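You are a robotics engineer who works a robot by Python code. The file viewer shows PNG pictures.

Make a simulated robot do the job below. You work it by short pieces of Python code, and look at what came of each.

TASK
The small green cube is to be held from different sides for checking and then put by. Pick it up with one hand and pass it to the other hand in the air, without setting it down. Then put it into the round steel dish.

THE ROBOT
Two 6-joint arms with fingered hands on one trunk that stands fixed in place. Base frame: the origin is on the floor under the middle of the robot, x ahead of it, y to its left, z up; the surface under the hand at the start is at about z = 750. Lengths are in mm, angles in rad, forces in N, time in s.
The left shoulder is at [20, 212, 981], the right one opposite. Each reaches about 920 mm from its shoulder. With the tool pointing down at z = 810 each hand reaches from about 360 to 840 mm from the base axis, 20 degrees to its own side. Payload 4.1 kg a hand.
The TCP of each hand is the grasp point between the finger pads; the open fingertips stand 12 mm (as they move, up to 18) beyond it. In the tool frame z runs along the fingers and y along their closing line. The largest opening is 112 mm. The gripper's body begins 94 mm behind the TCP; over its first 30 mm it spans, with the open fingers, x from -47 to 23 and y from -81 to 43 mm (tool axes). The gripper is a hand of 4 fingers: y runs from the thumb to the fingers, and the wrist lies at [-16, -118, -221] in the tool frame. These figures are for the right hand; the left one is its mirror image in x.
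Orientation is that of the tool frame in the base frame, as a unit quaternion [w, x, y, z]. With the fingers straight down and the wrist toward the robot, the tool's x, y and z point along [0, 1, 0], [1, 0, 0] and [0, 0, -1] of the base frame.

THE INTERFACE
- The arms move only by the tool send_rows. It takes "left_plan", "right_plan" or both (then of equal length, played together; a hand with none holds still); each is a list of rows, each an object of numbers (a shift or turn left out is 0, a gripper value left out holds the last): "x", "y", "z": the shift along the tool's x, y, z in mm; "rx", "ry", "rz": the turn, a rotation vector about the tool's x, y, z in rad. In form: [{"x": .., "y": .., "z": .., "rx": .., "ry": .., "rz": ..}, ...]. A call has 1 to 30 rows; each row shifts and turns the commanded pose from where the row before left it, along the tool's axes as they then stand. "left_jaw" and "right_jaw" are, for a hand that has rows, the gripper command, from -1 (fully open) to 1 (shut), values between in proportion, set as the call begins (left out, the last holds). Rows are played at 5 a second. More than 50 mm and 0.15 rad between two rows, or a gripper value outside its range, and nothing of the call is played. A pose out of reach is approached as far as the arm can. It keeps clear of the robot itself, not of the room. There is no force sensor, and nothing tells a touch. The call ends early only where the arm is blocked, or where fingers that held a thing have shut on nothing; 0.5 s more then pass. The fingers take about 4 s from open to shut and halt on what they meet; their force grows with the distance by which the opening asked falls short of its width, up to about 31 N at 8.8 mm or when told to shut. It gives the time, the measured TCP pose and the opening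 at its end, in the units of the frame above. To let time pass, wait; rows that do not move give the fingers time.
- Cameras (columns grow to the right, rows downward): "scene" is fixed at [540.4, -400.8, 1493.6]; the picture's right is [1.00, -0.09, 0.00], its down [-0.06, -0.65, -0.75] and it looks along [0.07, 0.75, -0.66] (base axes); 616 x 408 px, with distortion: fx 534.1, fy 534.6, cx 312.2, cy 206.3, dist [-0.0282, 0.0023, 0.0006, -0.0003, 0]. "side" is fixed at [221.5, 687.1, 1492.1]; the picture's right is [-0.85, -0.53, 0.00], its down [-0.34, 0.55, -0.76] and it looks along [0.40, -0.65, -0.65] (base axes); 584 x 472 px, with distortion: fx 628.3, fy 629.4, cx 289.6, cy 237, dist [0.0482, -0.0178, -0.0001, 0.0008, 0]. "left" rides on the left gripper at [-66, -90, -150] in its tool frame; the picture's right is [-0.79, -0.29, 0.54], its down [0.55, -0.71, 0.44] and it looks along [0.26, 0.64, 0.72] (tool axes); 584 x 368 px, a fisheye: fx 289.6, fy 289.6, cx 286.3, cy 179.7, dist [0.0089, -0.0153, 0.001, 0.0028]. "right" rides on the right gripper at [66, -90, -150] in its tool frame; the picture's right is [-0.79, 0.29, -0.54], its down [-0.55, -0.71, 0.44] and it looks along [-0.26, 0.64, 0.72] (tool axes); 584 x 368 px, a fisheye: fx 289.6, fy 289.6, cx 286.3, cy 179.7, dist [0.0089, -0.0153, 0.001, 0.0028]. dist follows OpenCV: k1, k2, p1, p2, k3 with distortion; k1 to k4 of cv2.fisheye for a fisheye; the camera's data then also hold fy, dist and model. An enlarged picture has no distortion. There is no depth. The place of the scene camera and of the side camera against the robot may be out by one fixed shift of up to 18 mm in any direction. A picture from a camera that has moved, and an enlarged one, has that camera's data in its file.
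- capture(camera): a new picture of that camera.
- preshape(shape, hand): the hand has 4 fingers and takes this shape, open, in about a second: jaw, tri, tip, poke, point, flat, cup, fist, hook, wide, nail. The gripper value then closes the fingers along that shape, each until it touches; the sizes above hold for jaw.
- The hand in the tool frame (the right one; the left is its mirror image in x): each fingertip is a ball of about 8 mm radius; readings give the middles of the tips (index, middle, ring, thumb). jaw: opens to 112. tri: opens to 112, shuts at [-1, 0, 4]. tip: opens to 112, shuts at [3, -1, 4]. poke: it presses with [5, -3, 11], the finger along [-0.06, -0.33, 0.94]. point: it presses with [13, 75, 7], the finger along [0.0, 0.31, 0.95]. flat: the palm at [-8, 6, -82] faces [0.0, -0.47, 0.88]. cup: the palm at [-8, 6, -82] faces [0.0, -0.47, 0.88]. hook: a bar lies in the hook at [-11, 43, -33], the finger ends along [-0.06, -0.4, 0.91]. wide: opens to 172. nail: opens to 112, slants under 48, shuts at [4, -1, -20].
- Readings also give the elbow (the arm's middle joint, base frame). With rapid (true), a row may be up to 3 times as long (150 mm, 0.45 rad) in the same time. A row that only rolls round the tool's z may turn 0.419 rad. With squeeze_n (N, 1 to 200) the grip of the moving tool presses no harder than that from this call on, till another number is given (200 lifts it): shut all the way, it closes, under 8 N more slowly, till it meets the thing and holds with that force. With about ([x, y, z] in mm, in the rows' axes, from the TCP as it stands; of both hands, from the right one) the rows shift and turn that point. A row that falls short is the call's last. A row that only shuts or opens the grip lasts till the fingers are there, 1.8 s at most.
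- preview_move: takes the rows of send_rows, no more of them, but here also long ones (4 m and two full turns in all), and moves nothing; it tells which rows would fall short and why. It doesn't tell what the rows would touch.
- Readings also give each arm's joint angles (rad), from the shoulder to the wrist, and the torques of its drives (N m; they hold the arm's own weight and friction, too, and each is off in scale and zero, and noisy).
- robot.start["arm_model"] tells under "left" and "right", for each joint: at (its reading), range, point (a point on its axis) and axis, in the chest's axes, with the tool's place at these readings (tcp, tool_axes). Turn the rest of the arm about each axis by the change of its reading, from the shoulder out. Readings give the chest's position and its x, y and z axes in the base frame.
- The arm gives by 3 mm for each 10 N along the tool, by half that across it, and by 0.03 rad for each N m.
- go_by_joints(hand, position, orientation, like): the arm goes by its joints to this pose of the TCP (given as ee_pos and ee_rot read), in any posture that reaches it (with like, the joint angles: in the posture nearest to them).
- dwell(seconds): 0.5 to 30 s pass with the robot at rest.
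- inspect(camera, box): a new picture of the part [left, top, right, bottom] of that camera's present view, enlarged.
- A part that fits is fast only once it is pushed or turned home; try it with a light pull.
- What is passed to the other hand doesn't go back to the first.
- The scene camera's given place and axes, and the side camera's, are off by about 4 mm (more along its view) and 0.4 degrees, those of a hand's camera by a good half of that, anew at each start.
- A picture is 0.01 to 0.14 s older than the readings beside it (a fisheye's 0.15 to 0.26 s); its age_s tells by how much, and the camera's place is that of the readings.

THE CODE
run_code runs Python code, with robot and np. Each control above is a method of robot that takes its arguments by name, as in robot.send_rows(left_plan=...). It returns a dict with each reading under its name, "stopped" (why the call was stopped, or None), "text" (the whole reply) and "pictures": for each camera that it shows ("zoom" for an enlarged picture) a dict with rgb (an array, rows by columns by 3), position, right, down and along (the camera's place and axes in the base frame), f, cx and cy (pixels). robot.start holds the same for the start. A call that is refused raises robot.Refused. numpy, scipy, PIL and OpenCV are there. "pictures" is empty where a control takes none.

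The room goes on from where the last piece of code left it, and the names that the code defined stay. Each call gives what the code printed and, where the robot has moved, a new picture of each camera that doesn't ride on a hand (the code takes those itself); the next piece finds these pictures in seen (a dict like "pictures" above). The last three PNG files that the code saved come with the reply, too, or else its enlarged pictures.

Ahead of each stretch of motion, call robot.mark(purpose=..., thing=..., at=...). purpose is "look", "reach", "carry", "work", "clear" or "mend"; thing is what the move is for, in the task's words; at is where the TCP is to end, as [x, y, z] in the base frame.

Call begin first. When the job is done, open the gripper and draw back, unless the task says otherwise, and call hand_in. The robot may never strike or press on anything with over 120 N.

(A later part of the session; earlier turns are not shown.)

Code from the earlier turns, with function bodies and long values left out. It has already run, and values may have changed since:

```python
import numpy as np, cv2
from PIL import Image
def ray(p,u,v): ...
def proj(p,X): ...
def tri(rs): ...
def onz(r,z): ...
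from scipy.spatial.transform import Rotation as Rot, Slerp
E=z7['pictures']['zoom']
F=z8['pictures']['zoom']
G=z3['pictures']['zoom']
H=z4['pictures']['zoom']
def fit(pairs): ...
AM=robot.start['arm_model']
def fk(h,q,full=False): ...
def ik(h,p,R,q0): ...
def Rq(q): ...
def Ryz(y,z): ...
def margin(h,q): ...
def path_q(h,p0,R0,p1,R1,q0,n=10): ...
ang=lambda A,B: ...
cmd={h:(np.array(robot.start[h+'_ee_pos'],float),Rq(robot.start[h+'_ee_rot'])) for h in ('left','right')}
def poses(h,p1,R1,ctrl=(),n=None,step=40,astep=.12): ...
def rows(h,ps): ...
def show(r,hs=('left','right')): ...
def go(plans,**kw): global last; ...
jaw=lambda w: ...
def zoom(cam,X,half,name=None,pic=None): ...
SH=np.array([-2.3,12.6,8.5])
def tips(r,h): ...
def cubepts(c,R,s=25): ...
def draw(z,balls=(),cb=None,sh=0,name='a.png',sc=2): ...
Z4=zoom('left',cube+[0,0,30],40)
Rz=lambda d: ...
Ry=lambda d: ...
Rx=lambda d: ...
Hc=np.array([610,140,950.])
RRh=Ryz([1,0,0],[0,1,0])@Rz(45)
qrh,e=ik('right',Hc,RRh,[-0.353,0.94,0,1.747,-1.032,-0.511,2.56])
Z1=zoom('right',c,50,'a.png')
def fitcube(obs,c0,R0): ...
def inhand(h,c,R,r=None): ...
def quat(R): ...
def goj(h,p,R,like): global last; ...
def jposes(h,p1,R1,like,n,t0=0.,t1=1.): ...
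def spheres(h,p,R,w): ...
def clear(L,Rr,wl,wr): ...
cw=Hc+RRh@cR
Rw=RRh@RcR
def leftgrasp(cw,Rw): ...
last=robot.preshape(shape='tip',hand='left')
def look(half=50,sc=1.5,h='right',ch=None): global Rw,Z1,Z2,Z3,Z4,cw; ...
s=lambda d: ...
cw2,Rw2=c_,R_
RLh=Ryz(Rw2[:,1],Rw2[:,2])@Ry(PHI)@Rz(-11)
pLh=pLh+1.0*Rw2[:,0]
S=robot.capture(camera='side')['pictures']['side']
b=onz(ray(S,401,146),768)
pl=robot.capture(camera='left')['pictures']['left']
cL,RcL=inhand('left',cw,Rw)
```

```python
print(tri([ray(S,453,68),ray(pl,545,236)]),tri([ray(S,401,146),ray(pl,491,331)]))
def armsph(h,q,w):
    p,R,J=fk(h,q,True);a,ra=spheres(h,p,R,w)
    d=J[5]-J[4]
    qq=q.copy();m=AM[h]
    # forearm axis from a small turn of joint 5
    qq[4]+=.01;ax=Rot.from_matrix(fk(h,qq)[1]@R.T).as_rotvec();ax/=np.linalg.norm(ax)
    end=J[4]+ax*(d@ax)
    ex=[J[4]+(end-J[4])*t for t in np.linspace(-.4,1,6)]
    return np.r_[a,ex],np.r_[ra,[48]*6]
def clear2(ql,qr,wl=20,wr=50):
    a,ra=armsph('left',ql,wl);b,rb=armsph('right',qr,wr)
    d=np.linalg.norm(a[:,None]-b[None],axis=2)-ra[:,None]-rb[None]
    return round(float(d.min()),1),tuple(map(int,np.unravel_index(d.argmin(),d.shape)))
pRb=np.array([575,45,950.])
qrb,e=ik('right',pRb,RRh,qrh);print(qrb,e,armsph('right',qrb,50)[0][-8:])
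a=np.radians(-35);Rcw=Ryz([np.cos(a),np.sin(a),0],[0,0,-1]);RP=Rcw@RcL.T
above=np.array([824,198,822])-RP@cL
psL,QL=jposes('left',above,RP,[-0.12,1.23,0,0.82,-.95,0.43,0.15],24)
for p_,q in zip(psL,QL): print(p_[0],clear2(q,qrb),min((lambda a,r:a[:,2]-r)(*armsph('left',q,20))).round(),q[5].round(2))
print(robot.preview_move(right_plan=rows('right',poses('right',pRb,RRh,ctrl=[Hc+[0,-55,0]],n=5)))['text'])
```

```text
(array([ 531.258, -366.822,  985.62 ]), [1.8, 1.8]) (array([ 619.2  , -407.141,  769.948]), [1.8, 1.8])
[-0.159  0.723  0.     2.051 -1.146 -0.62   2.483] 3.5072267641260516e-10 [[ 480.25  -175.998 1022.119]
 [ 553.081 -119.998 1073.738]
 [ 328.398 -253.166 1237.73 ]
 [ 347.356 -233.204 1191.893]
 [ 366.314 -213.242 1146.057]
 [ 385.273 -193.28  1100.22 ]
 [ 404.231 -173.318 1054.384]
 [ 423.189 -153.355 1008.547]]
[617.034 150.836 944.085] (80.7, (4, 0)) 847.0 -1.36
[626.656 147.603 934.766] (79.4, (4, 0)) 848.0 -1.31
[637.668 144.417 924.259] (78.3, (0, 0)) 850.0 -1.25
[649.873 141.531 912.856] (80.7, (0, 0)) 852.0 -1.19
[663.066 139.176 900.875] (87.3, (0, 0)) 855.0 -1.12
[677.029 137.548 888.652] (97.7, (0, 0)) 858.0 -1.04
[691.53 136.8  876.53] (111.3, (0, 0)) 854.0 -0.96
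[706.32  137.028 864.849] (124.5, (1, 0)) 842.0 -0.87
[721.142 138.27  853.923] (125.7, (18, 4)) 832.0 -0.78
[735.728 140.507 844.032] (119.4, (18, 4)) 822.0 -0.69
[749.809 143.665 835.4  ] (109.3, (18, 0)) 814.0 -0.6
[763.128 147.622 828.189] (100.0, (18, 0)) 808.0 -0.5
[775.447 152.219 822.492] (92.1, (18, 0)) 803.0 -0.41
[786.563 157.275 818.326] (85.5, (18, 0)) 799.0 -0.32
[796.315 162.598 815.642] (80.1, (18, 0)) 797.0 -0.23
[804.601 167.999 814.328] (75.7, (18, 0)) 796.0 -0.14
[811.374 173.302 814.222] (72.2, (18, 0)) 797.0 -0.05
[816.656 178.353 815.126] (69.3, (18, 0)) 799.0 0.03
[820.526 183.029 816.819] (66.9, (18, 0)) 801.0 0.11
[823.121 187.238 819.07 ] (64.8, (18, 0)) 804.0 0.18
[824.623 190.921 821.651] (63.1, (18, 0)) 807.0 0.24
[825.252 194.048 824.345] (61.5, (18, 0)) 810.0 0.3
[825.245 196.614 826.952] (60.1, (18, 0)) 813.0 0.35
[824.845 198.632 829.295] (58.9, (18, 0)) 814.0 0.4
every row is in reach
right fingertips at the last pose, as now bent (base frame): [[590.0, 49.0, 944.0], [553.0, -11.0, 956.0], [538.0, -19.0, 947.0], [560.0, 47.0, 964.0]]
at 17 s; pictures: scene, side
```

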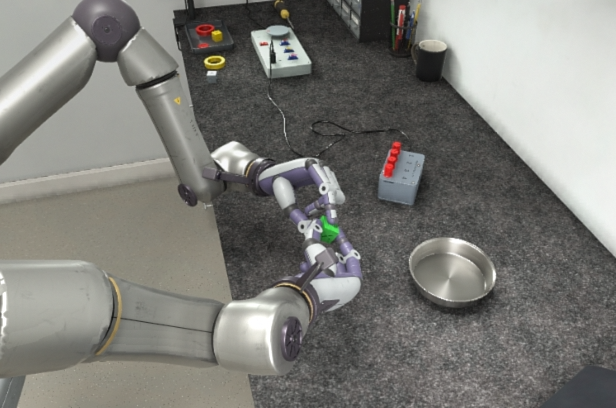

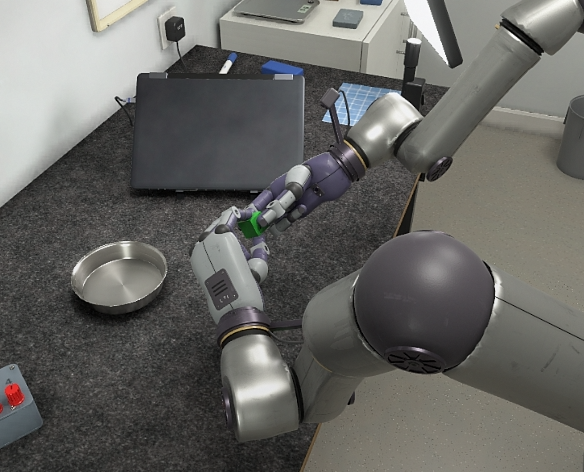

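```python
pRb=np.array([560,42,955.])
robot.mark(purpose='clear',thing='small green cube',at=pRb.tolist())
go({'right':[cmd['right']]},right_jaw=jaw(46))
assert last['right_width']>38 and last['left_width']>15 and not last['stopped']
go({'right':poses('right',pRb,RRh,ctrl=[Hc+[0,-70,0]],n=6)})
show(last,['left'])
look(half=45,h='left',ch=(cL,RcL))
```

```text
t 18.6 stopped None
right [608.9, 138.5, 950.3] [0.654, -0.653, -0.272, -0.27] w 45.8 [[8.9, 29.5, 5.1], [-11.1, -15.8, -36.9], [-27.3, -22.3, -46.4], [0.0, -31.4, 3.0]] q [-0.33, 0.88, 0.0, 1.819, -1.051, -0.527, 2.553] tq [-6.34, -20.04, 0.17, -4.3, -0.16, -1.23, -0.05]
   err [-1.1 -1.5  0.3] 0.19
t 20.2 stopped None
right [561.7, 40.0, 954.9] [0.654, -0.653, -0.272, -0.27] w 45.8 [[8.9, 29.5, 5.1], [-10.7, -15.5, -36.1], [-27.2, -22.8, -45.6], [0.0, -31.4, 3.0]] q [-0.161, 0.686, 0.0, 2.107, -1.122, -0.628, 2.456] tq [-5.03, -17.31, 0.19, -4.34, -0.07, -1.28, 0.02]
   err [ 1.7 -2.  -0.1] 0.19
t 20.2 stopped None
left [608.7, 155.0, 951.8] [0.595, 0.677, 0.418, -0.111] w 17.3 [[-7.2, 15.1, 4.9], [10.6, -20.1, -54.8], [28.0, -24.7, -62.5], [-0.3, -19.9, 4.4]] q [0.279, 0.813, 0.0, 2.032, -1.107, -1.401, 0.744] tq [-5.77, -19.42, -0.06, -3.08, -0.29, -1.27, -0.02]
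   err [-0.29   1.141 -0.154] 0.13
at 20 s; pictures: scene, side, a.png, b.png, c.png
```

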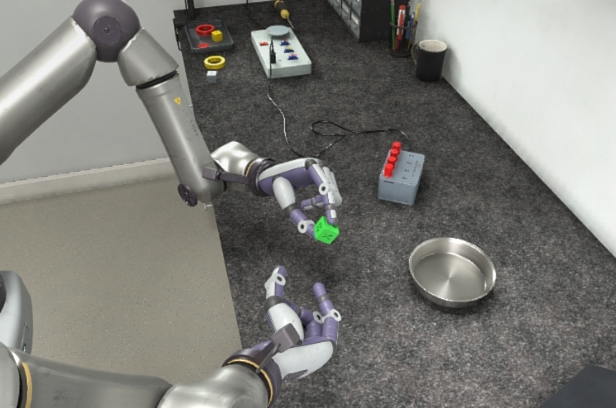

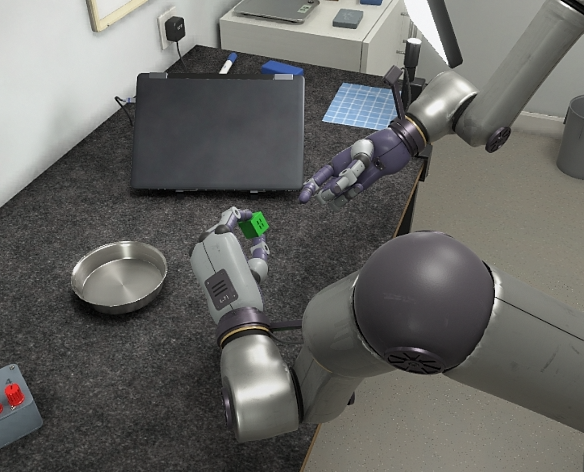

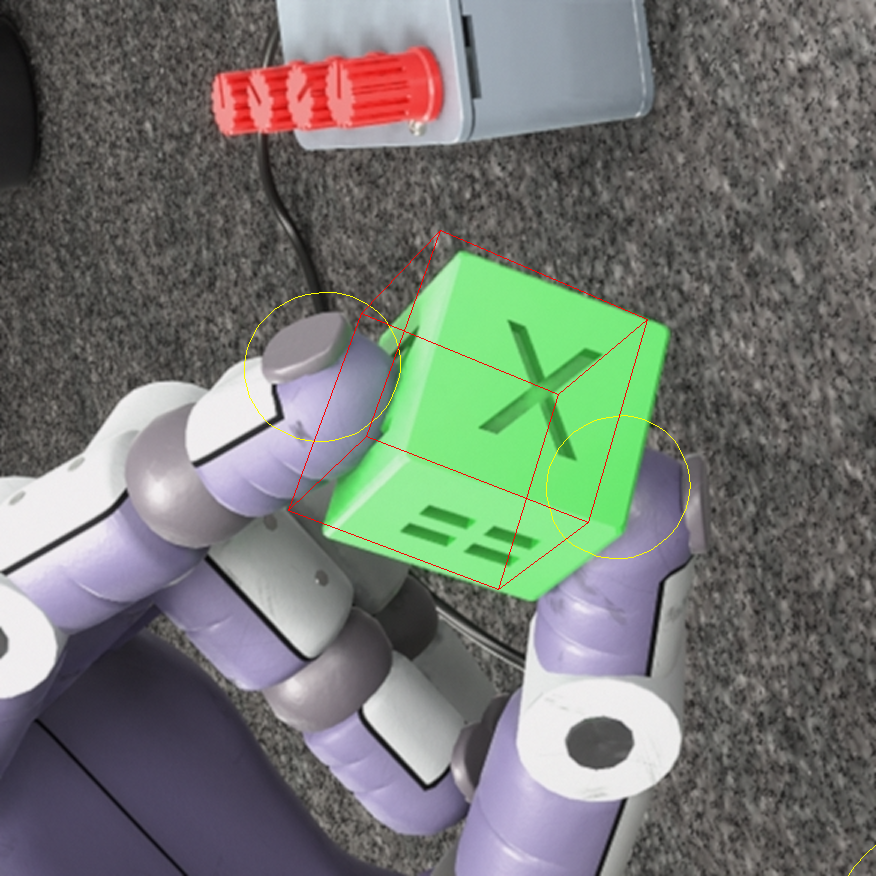

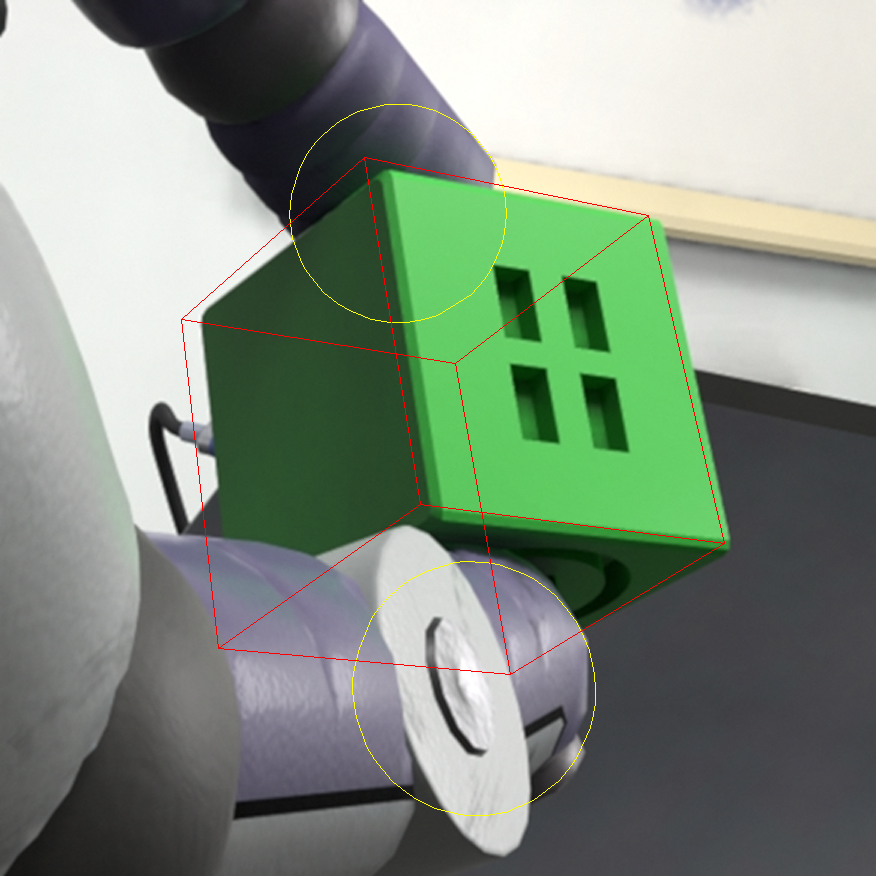

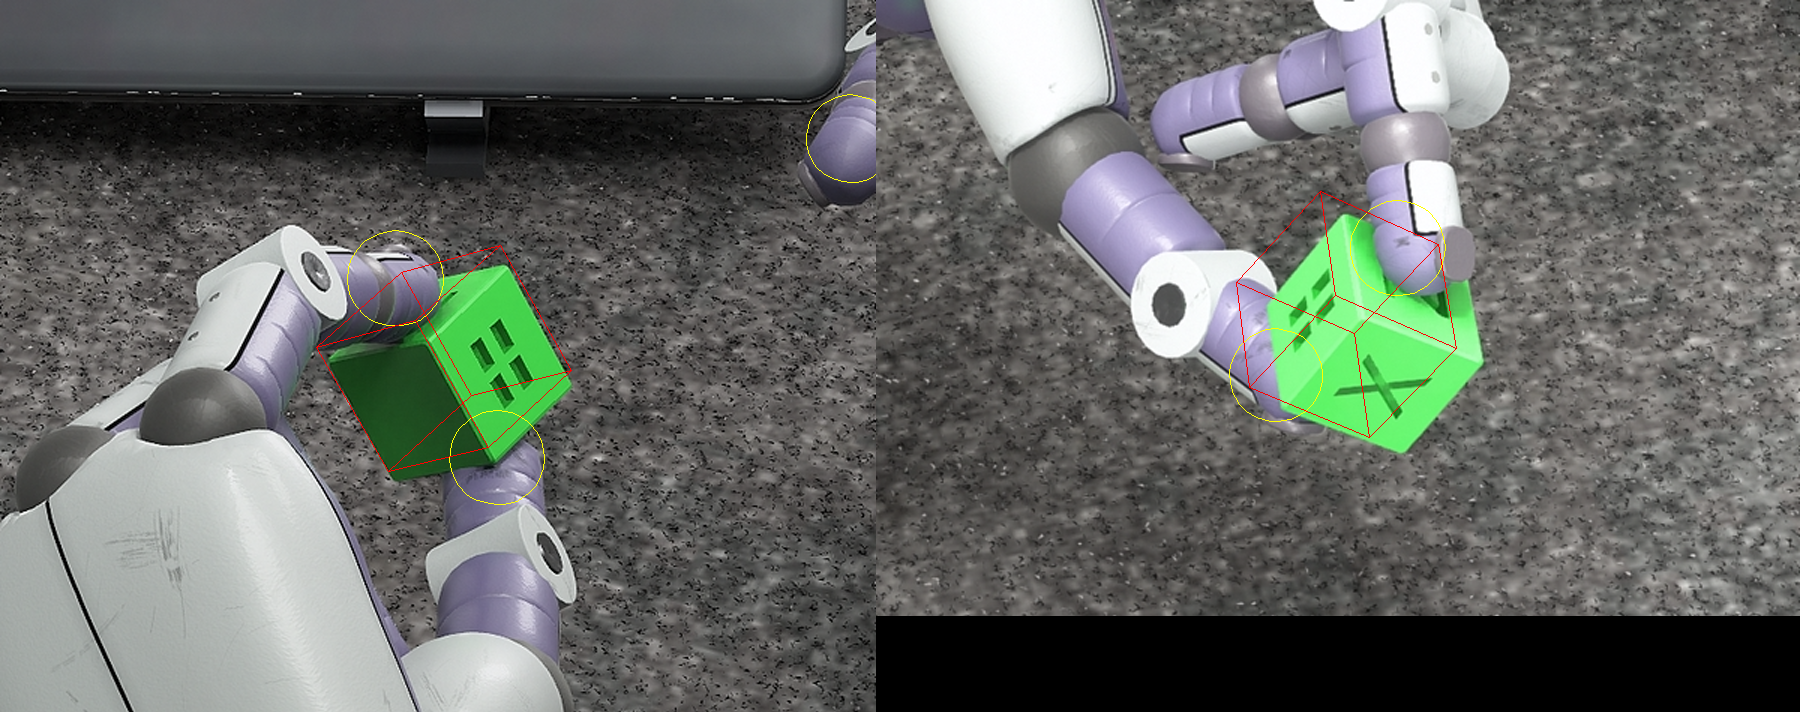

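```python
o1=(Z1,0,s({(-1,1,1):(401,453),(1,1,1):(460,250),(1,-1,1):(672,329),(-1,-1,1):(623,532),(-1,1,-1):(321,534),(-1,-1,-1):(532,602)}))
o4=(Z4,0,s({(-1,1,-1):(386,168),(1,1,-1):(200,315),(-1,-1,-1):(432,515),(-1,-1,1):(732,548),(-1,1,1):(664,219)}))
for ob in ([o1],[o4],[o1,o4]):
    c_,R_,e=fitcube(ob,cw,Rw);print(c_,c_-cw,np.degrees(Rot.from_matrix(Rw.T@R_).as_rotvec()),e)
cL,RcL=inhand('left',c_,R_);print(cL)
flG=[(146,205),(160,170),(200,139),(250,128),(330,141),(400,190),(427,250)]
flH=[(127,300),(145,245),(200,198),(270,168),(340,160),(420,180),(475,235)]
flE=[(110,410),(135,350),(200,294),(260,263),(340,251),(400,262),(430,300)]
flF=[(114,250),(150,210),(220,195),(300,215),(380,272),(430,335),(451,400)]
print('floor',fit([(G,flG),(H,flH)]),fit([(E,flE),(F,flF)]))
print('outer foot',fit([(G,[(160,270),(220,318),(300,341),(360,334)]),(H,[(200,396),(270,405),(380,380),(460,325)])]))
a=np.radians(-35);Rcw=Ryz([np.cos(a),np.sin(a),0],[0,0,-1]);RP=Rcw@RcL.T
above=np.array([822,198,842])-RP@cL
psL,QL=jposes('left',above,RP,[-0.12,1.23,0,0.82,-.95,0.43,0.15],21)
qrb=np.array(last['right_joint angles'])
for p_,q in zip(psL,QL): print(p_[0],clear2(q,qrb),min((lambda a,r:a[:,2]-r)(*armsph('left',q,20))).round(),q[5].round(2))
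rr=np.array([list(d.values()) for d in rows('left',psL)]);print(np.linalg.norm(rr[:,:3],axis=1).max(),np.linalg.norm(rr[:,3:],axis=1).max())
print(robot.preview_move(left_plan=rows('left',psL+[(above+[4,0,-35],RP),(above+[6,0,-72],RP)]))['text'])
ZD=zoom('left',[842,198,770],60,'a.png')
```

```text
[604.983 146.624 949.794] [-2.695 -1.076 -2.068] [-0.766  1.55   1.947] 0.24451212519764454
[608.614 145.823 951.865] [ 0.936 -1.877  0.003] [-0.417 -0.264  2.259] 0.21232310305943258
[605.534 147.357 950.718] [-2.144 -0.343 -1.144] [0.236 0.946 1.748] 1.418993309763863
[-4.598 -3.427  6.059]
floor (array([839.004, 211.116, 766.784,  63.475]), np.float64(3.2196216668369004)) (array([840.427, 198.085, 762.159,  63.608]), np.float64(3.1592422403569884))
outer foot (array([837.116, 211.994, 769.636,  66.346]), np.float64(3.8577029163492256))
[619.523 151.021 942.845] (87.2, (4, 0)) 847.0 -1.35
[632.348 148.144 931.99 ] (89.6, (4, 0)) 849.0 -1.29
[647.13  145.603 919.848] (94.7, (0, 0)) 852.0 -1.22
[663.504 143.745 906.926] (103.9, (0, 0)) 855.0 -1.14
[681.07  142.849 893.761] (117.7, (0, 0)) 859.0 -1.05
[699.388 143.108 880.895] (134.8, (0, 0)) 858.0 -0.95
[717.987 144.611 868.841] (136.9, (18, 4)) 846.0 -0.85
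[736.369 147.338 858.051] (127.3, (18, 0)) 836.0 -0.74
[754.034 151.168 848.878] (116.4, (18, 0)) 827.0 -0.63
[770.505 155.891 841.563] (107.3, (18, 0)) 820.0 -0.52
[785.354 161.24  836.21 ] (100.1, (18, 0)) 816.0 -0.41
[798.235 166.915 832.8  ] (94.6, (18, 0)) 813.0 -0.3
[808.908 172.616 831.195] (90.5, (18, 0)) 812.0 -0.19
[817.257 178.067 831.168] (87.5, (18, 0)) 813.0 -0.08
[823.293 183.045 832.43 ] (85.0, (18, 0)) 815.0 0.02
[827.158 187.387 834.659] (83.0, (18, 0)) 818.0 0.12
[829.101 191.002 837.528] (81.1, (18, 0)) 822.0 0.21
[829.466 193.866 840.725] (79.3, (18, 0)) 826.0 0.29
[828.658 196.018 843.97 ] (77.5, (18, 0)) 830.0 0.36
[827.116 197.539 847.014] (75.9, (18, 0)) 833.0 0.42
[825.283 198.542 849.651] (74.6, (18, 0)) 835.0 0.47
22.386893873798094 0.09856609381400604
every row is in reach
left fingertips at the last pose, as now bent (base frame): [[843.0, 188.0, 770.0], [804.0, 197.0, 829.0], [804.0, 211.0, 843.0], [813.0, 208.0, 771.0]]
at 20 s; pictures: scene, side, a.png
```

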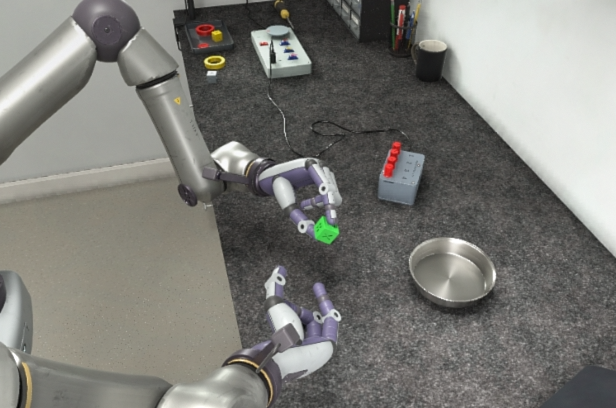

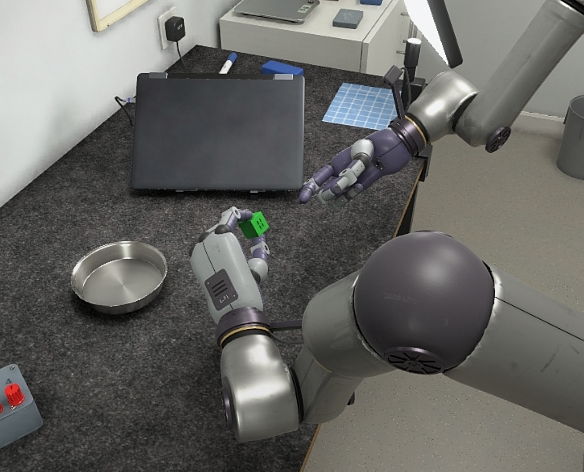

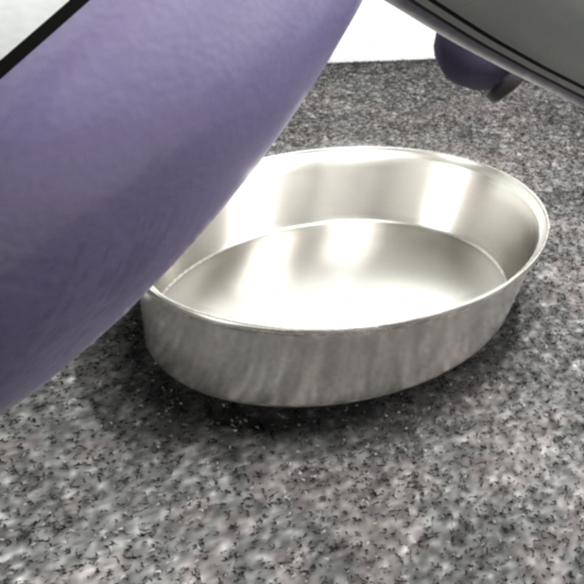

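```python
robot.mark(purpose='carry',thing='small green cube',at=(np.array([827,198,773])-RP@cL).round().tolist())
go({'left':psL})
Rt=Rq(last['left_ee_rot']);cw=np.array(last['left_ee_pos'])+Rt@cL;Rw=Rt@RcL;print(cw,Rw)
def circ(c,r): 
    t=np.linspace(0,2*np.pi,80);return np.array(c)+r*np.c_[np.cos(t),np.sin(t),0*t]
def dishview(cam,sh,half,name,X=(835,198,795)):
    z=zoom(cam,np.array(X)+sh,half);zz=dict(z);im=z['rgb'].copy()
    for c,r in (([841,198,790],75),([841,198,760],63.5)):
        for u,v in proj(z,circ(c,r)+sh): cv2.circle(im,(int(round(u)),int(round(v))),0,(0,0,255),-1)
    zz['rgb']=im;draw(zz,(),(cw,Rw),sh,name,1.5);return z
Y4=dishview('left',0,110,'a.png');Y2=dishview('side',SH,70,'b.png');Y3=dishview('scene',SH,62,'c.png')
```

```text
t 24.7 stopped None
left [824.2, 198.4, 848.8] [-0.078, 0.811, 0.546, 0.195] w 17.3 [[-7.2, 15.1, 4.9], [10.6, -20.1, -54.8], [28.0, -24.7, -62.5], [-0.3, -19.9, 4.4]] q [-0.131, 1.21, 0.0, 0.812, -0.942, 0.459, 0.171] tq [-8.45, -25.52, -0.28, -6.93, -1.05, -0.71, 0.1]
   err [-1.083 -0.142 -0.851] 0.3
[820.954 197.867 841.133] [[ 0.572  0.82   0.005]
 [ 0.82  -0.572  0.002]
 [ 0.004  0.003 -1.   ]]
at 25 s; pictures: scene, side, a.png, b.png, c.png
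```

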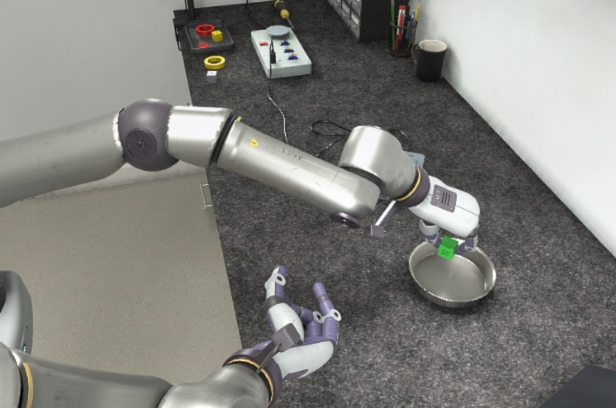

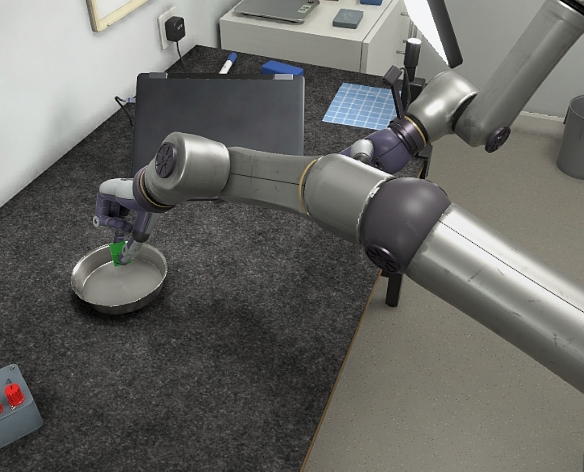

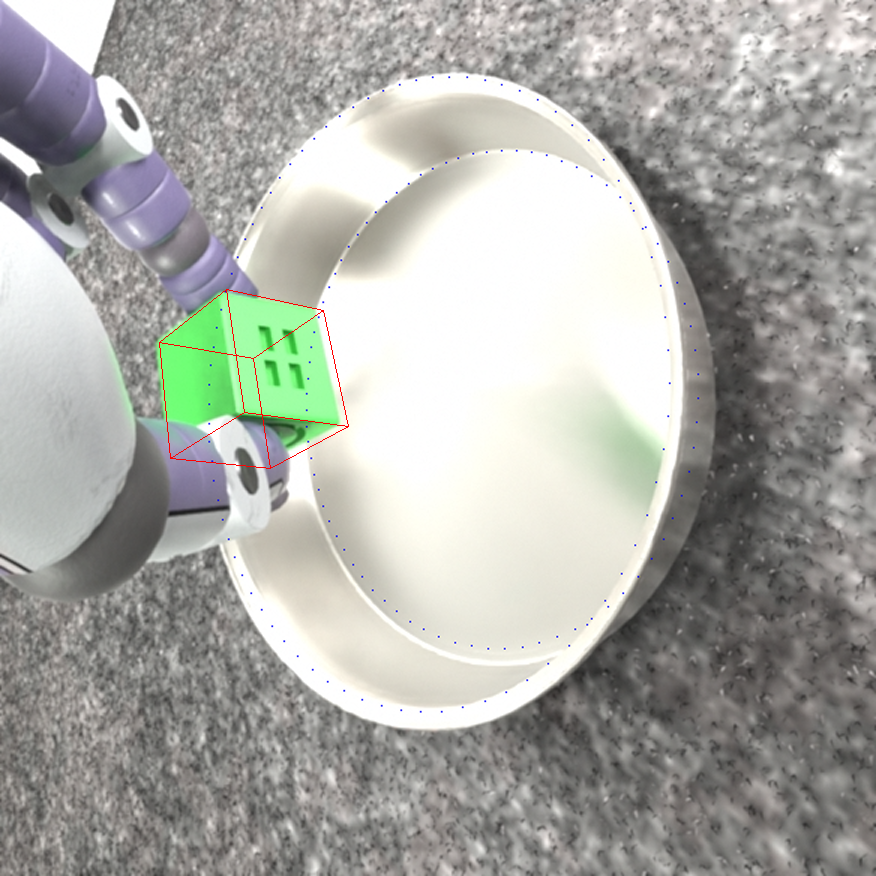

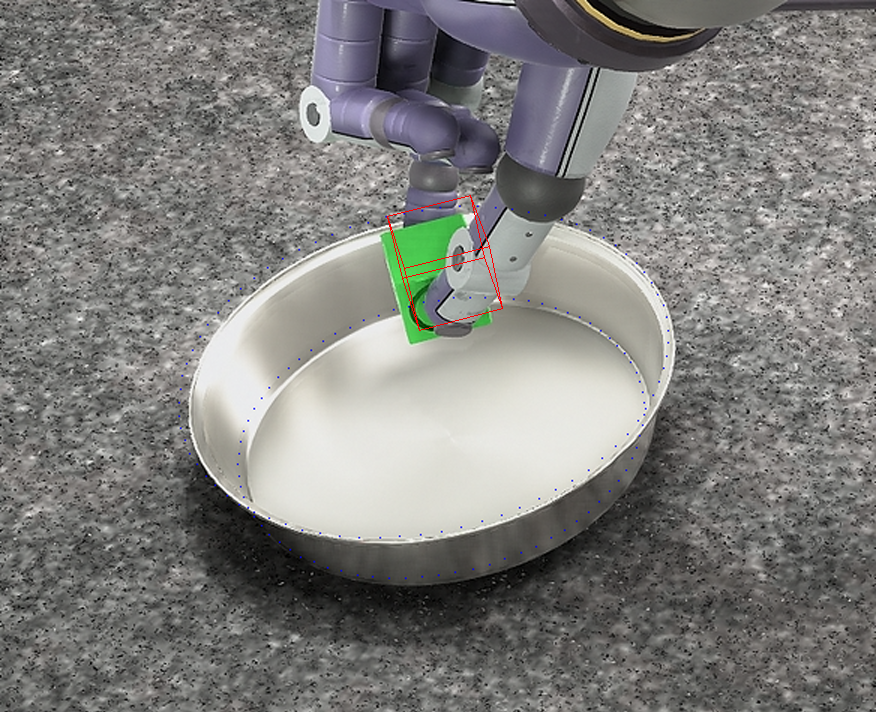

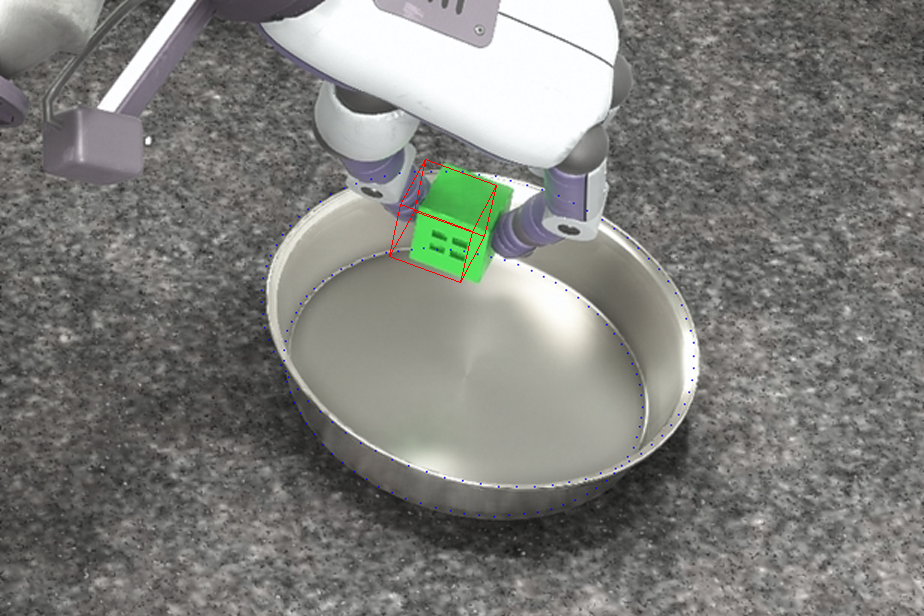

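```python
o3=(Y3,0,s({(-1,-1,-1):(421,210),(-1,1,-1):(489,235),(1,1,-1):(514,190),(1,-1,-1):(446,166),(-1,-1,1):(410,258),(-1,1,1):(477,283)}))
o2=(Y2,0,s({(1,1,-1):(381,234),(1,-1,1):(410,344),(-1,-1,1):(492,322),(-1,1,-1):(464,214)}))
c_,R_,e=fitcube([o2,o3],cw+SH,Rw);print(c_,R_,e,c_-cw)
fl=tri([ray(G,283.5,229),ray(H,303,275)])[0];print(fl,'gap',c_[2]-12.5-fl[2],'to centre',fl[:2]-c_[:2])
flY=[(u/1.5,v/1.5) for u,v in [(600,176),(520,149),(450,160),(380,205),(330,275),(320,510),(350,577),(420,642),(500,664),(550,658)]]
flD=[(166,290),(210,255),(270,232),(350,219),(430,228),(480,250),(505,275)]
print(fit([(Y4,flY),(ZD,flD)]),fit([(Y4,flY),(ZD,flD),(E,flE),(F,flF)]))
```

```text
[824.931 212.301 843.75 ] [[ 0.576  0.817 -0.028]
 [ 0.817 -0.577 -0.004]
 [-0.02  -0.02  -1.   ]] 3.2146980818034763 [ 3.977 14.435  2.617]
[838.746 209.888 767.195] gap 64.0551302899537 to centre [13.815 -2.413]
(array([837.164, 198.237, 764.641,  63.685]), np.float64(1.713453051142821)) (array([837.548, 198.099, 764.563,  63.426]), np.float64(2.9679048245494997))
at 25 s; pictures: none, as the robot has not moved
```

```python
pD=above+np.array([7,0,-64.])
robot.mark(purpose='carry',thing='small green cube',at=pD.round().tolist())
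go({'left':poses('left',pD,RP,n=6)})
Rt=Rq(last['left_ee_rot']);cw=np.array(last['left_ee_pos'])+Rt@cL;Rw=Rt@RcL;print(cw)
SH2=np.array([4,14.4,2.6])
Y4=zoom('left',cw,70);Y2=zoom('side',cw+SH2,50);Y3=zoom('scene',cw+SH2,45)
draw(Y4,(),(cw,Rw),0,'a.png',1.5);draw(Y2,(),(cw,Rw),SH2,'b.png',1.5);draw(Y3,(),(cw,Rw),SH2,'c.png',1.5)
```

```text
t 26.2 stopped None
left [831.5, 199.0, 786.4] [-0.078, 0.811, 0.546, 0.196] w 17.2 [[-7.2, 15.1, 4.9], [10.6, -20.1, -54.8], [28.0, -24.7, -62.5], [1.3, -21.0, 2.9]] q [-0.086, 1.311, 0.0, 0.806, -1.107, 0.374, 0.325] tq [-7.26, -22.82, -0.02, -5.03, -0.53, -0.46, 0.13]
   err [-0.783  0.458  0.749] 0.41
[828.266 198.476 778.727]
at 26 s; pictures: scene, side, a.png, b.png, c.png
```

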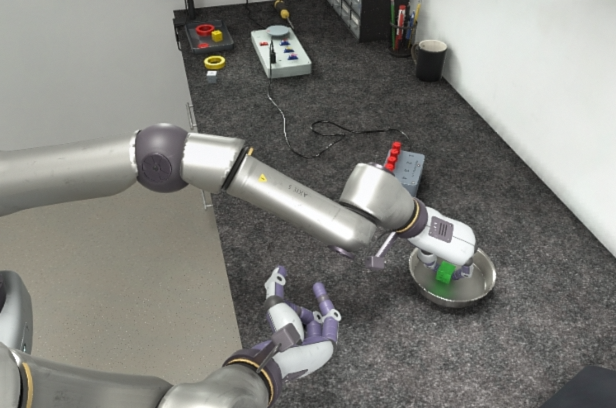

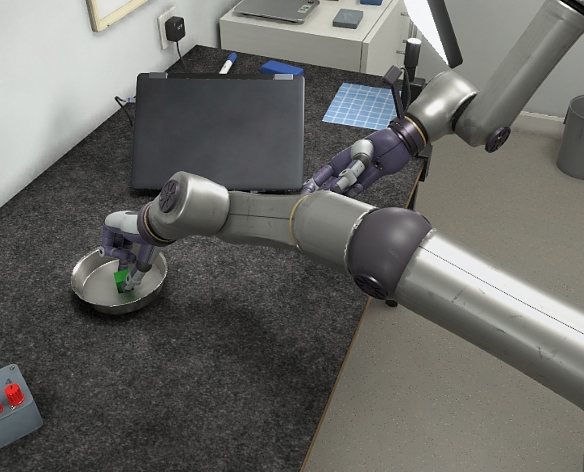

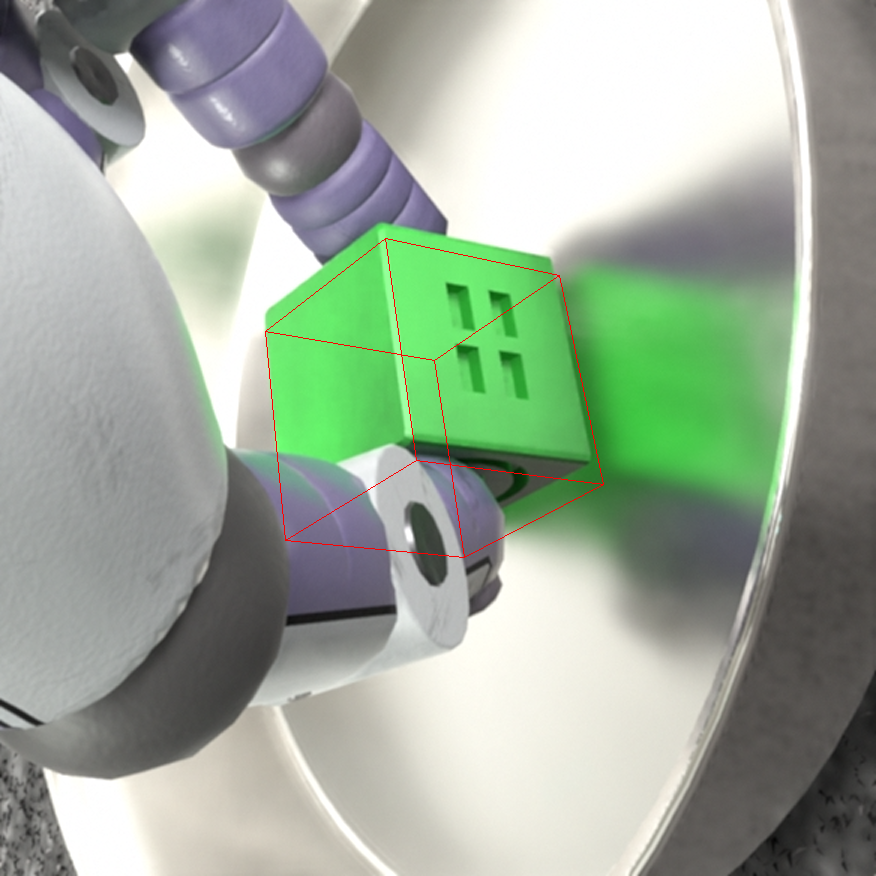

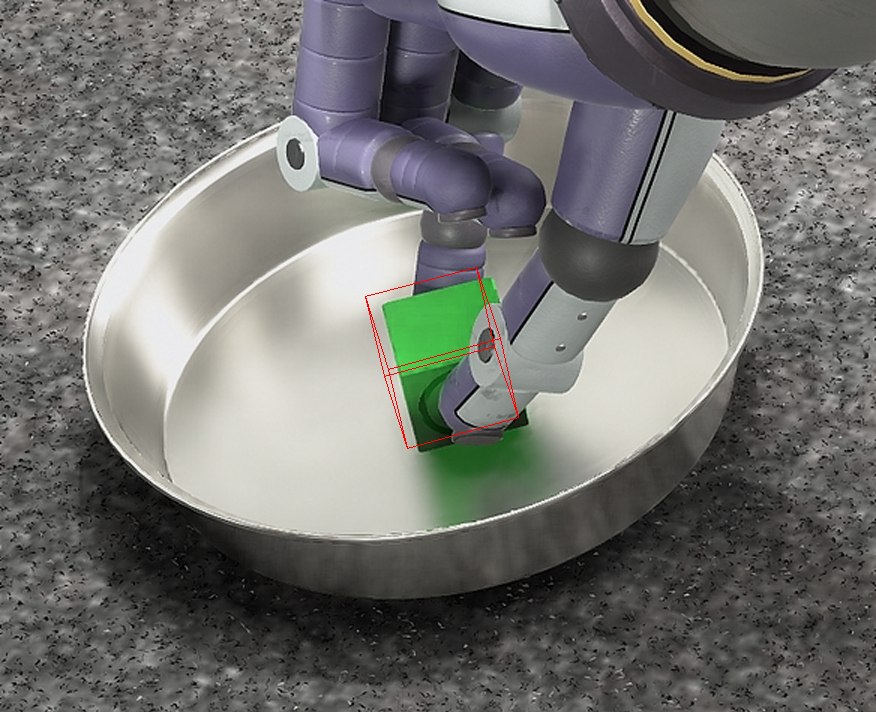

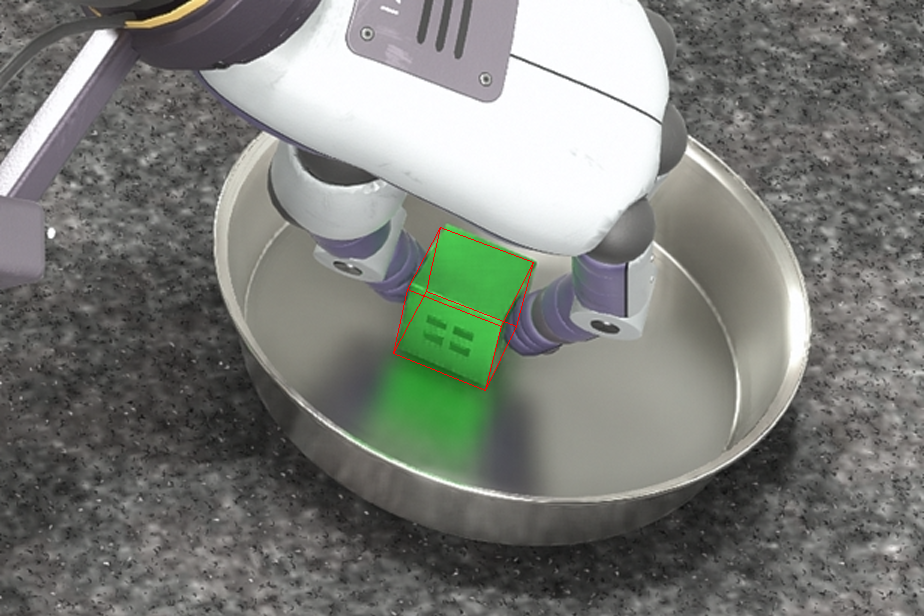

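```python
pE=np.array([775,245,925.])
ps=poses('left',pE,RP,ctrl=[pD+[-5,0,100]],n=8)
q=np.array(last['left_joint angles'])
for p_,R_ in ps:
    q,e=ik('left',p_,R_,q);cl=clear2(q,qrb);print(p_,q,cl);assert cl[0]>40
pv=robot.preview_move(left_plan=rows('left',ps))['text'];assert pv.startswith('every row'),pv
robot.mark(purpose='clear',thing='small green cube',at=pE.tolist())
go({'left':[cmd['left']]},left_jaw=jaw(42))
assert last['left_width']>35
go({'left':ps},left_jaw=jaw(80))
Y2=zoom('side',np.array([838,198,775])+SH2,65,'b.png');Y3=zoom('scene',np.array([838,198,775])+SH2,58,'c.png')
G2=robot.inspect(camera='scene',box=[390,220,520,325])['pictures']['zoom']
Image.fromarray(np.hstack([G['rgb'],G2['rgb']])).save('a.png')
```

```text
[831.453 198.731 798.155] [-0.099  1.308  0.     0.759 -0.997  0.411  0.218] (58.1, (24, 0))
[829.273 199.85  817.507] [-0.11   1.271  0.     0.776 -0.967  0.43   0.19 ] (63.7, (24, 0))
[824.825 202.871 841.049] [-0.12   1.217  0.     0.816 -0.948  0.446  0.175] (74.9, (24, 0))
[817.327 208.653 865.756] [-0.126  1.148  0.     0.883 -0.949  0.451  0.179] (81.1, (18, 0))
[806.76  217.365 888.383] [-0.126  1.071  0.     0.972 -0.969  0.444  0.201] (91.3, (18, 0))
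[794.474 227.883 906.288] [-0.12   0.996  0.     1.067 -1.002  0.428  0.234] (103.7, (18, 0))
[782.974 237.942 918.397] [-0.111  0.935  0.     1.149 -1.037  0.41   0.268] (115.1, (18, 0))
[775. 245. 925.] [-0.102  0.897  0.     1.202 -1.063  0.397  0.292] (122.0, (18, 4))
t 27.9 stopped None
left [831.9, 198.7, 784.1] [-0.078, 0.811, 0.546, 0.195] w 39.2 [[-8.8, 28.5, 5.7], [11.1, -16.5, -36.3], [27.1, -22.1, -45.8], [0.6, -29.9, 3.6]] q [-0.084, 1.314, 0.0, 0.803, -1.101, 0.372, 0.321] tq [-8.21, -25.49, 0.06, -6.77, -0.88, -0.67, 0.08]
   err [-0.383  0.158 -1.551] 0.3
t 30.0 stopped None
left [774.3, 245.0, 923.1] [-0.077, 0.812, 0.545, 0.194] w 83.9 [[-10.3, 45.1, 5.6], [10.3, -16.2, -35.1], [27.7, -21.8, -43.9], [-0.1, -48.8, 4.7]] q [-0.099, 0.892, 0.0, 1.225, -1.108, 0.384, 0.337] tq [-7.67, -21.91, -0.23, -7.08, -0.85, -0.58, -0.02]
   err [-0.7  0.  -1.9] 0.23
at 30 s; pictures: scene, side, b.png, c.png, a.png
```

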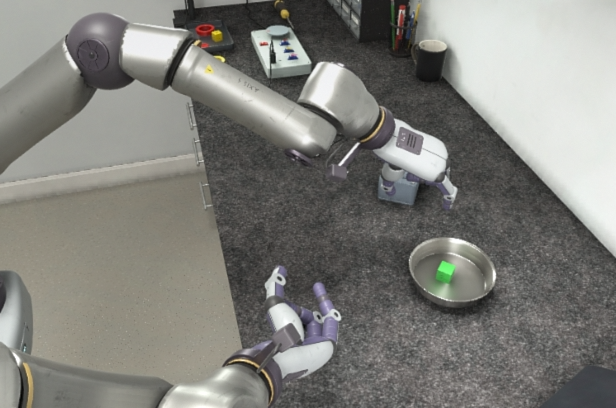

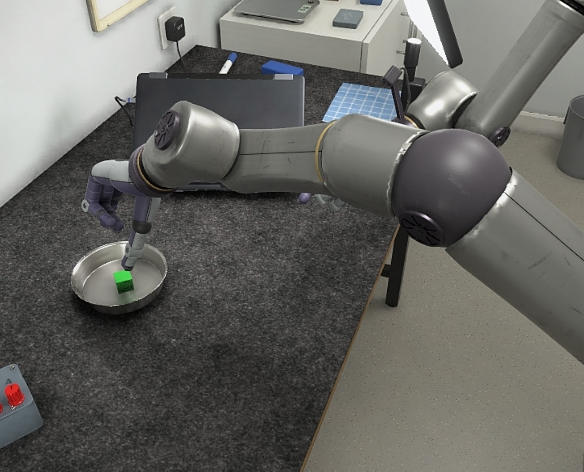

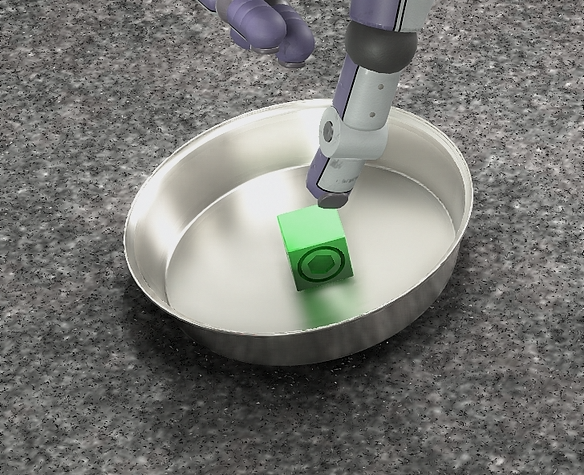

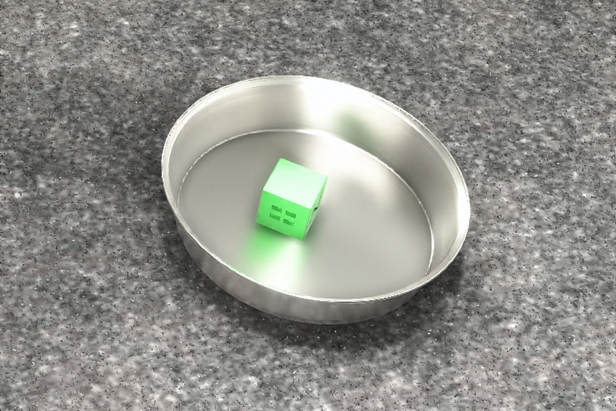

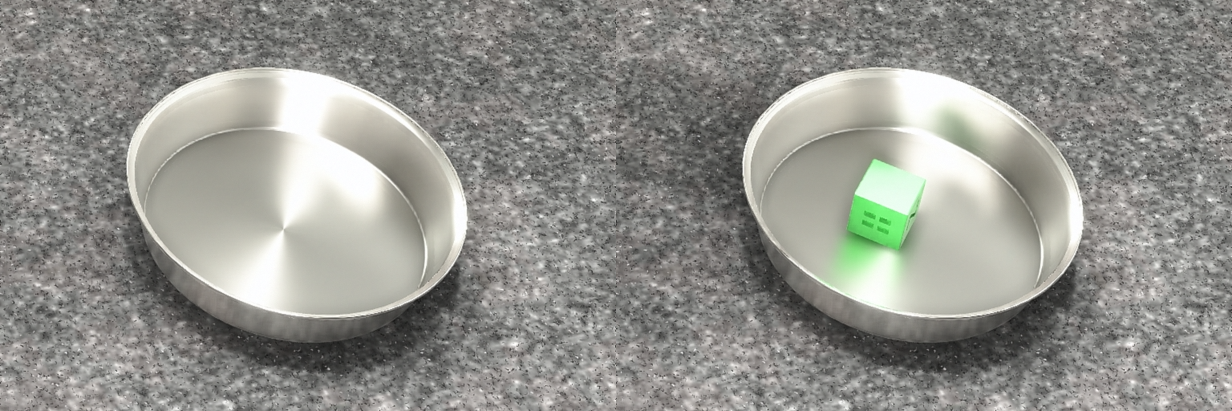

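Request:
hand_in()

```text
Handed in.
```

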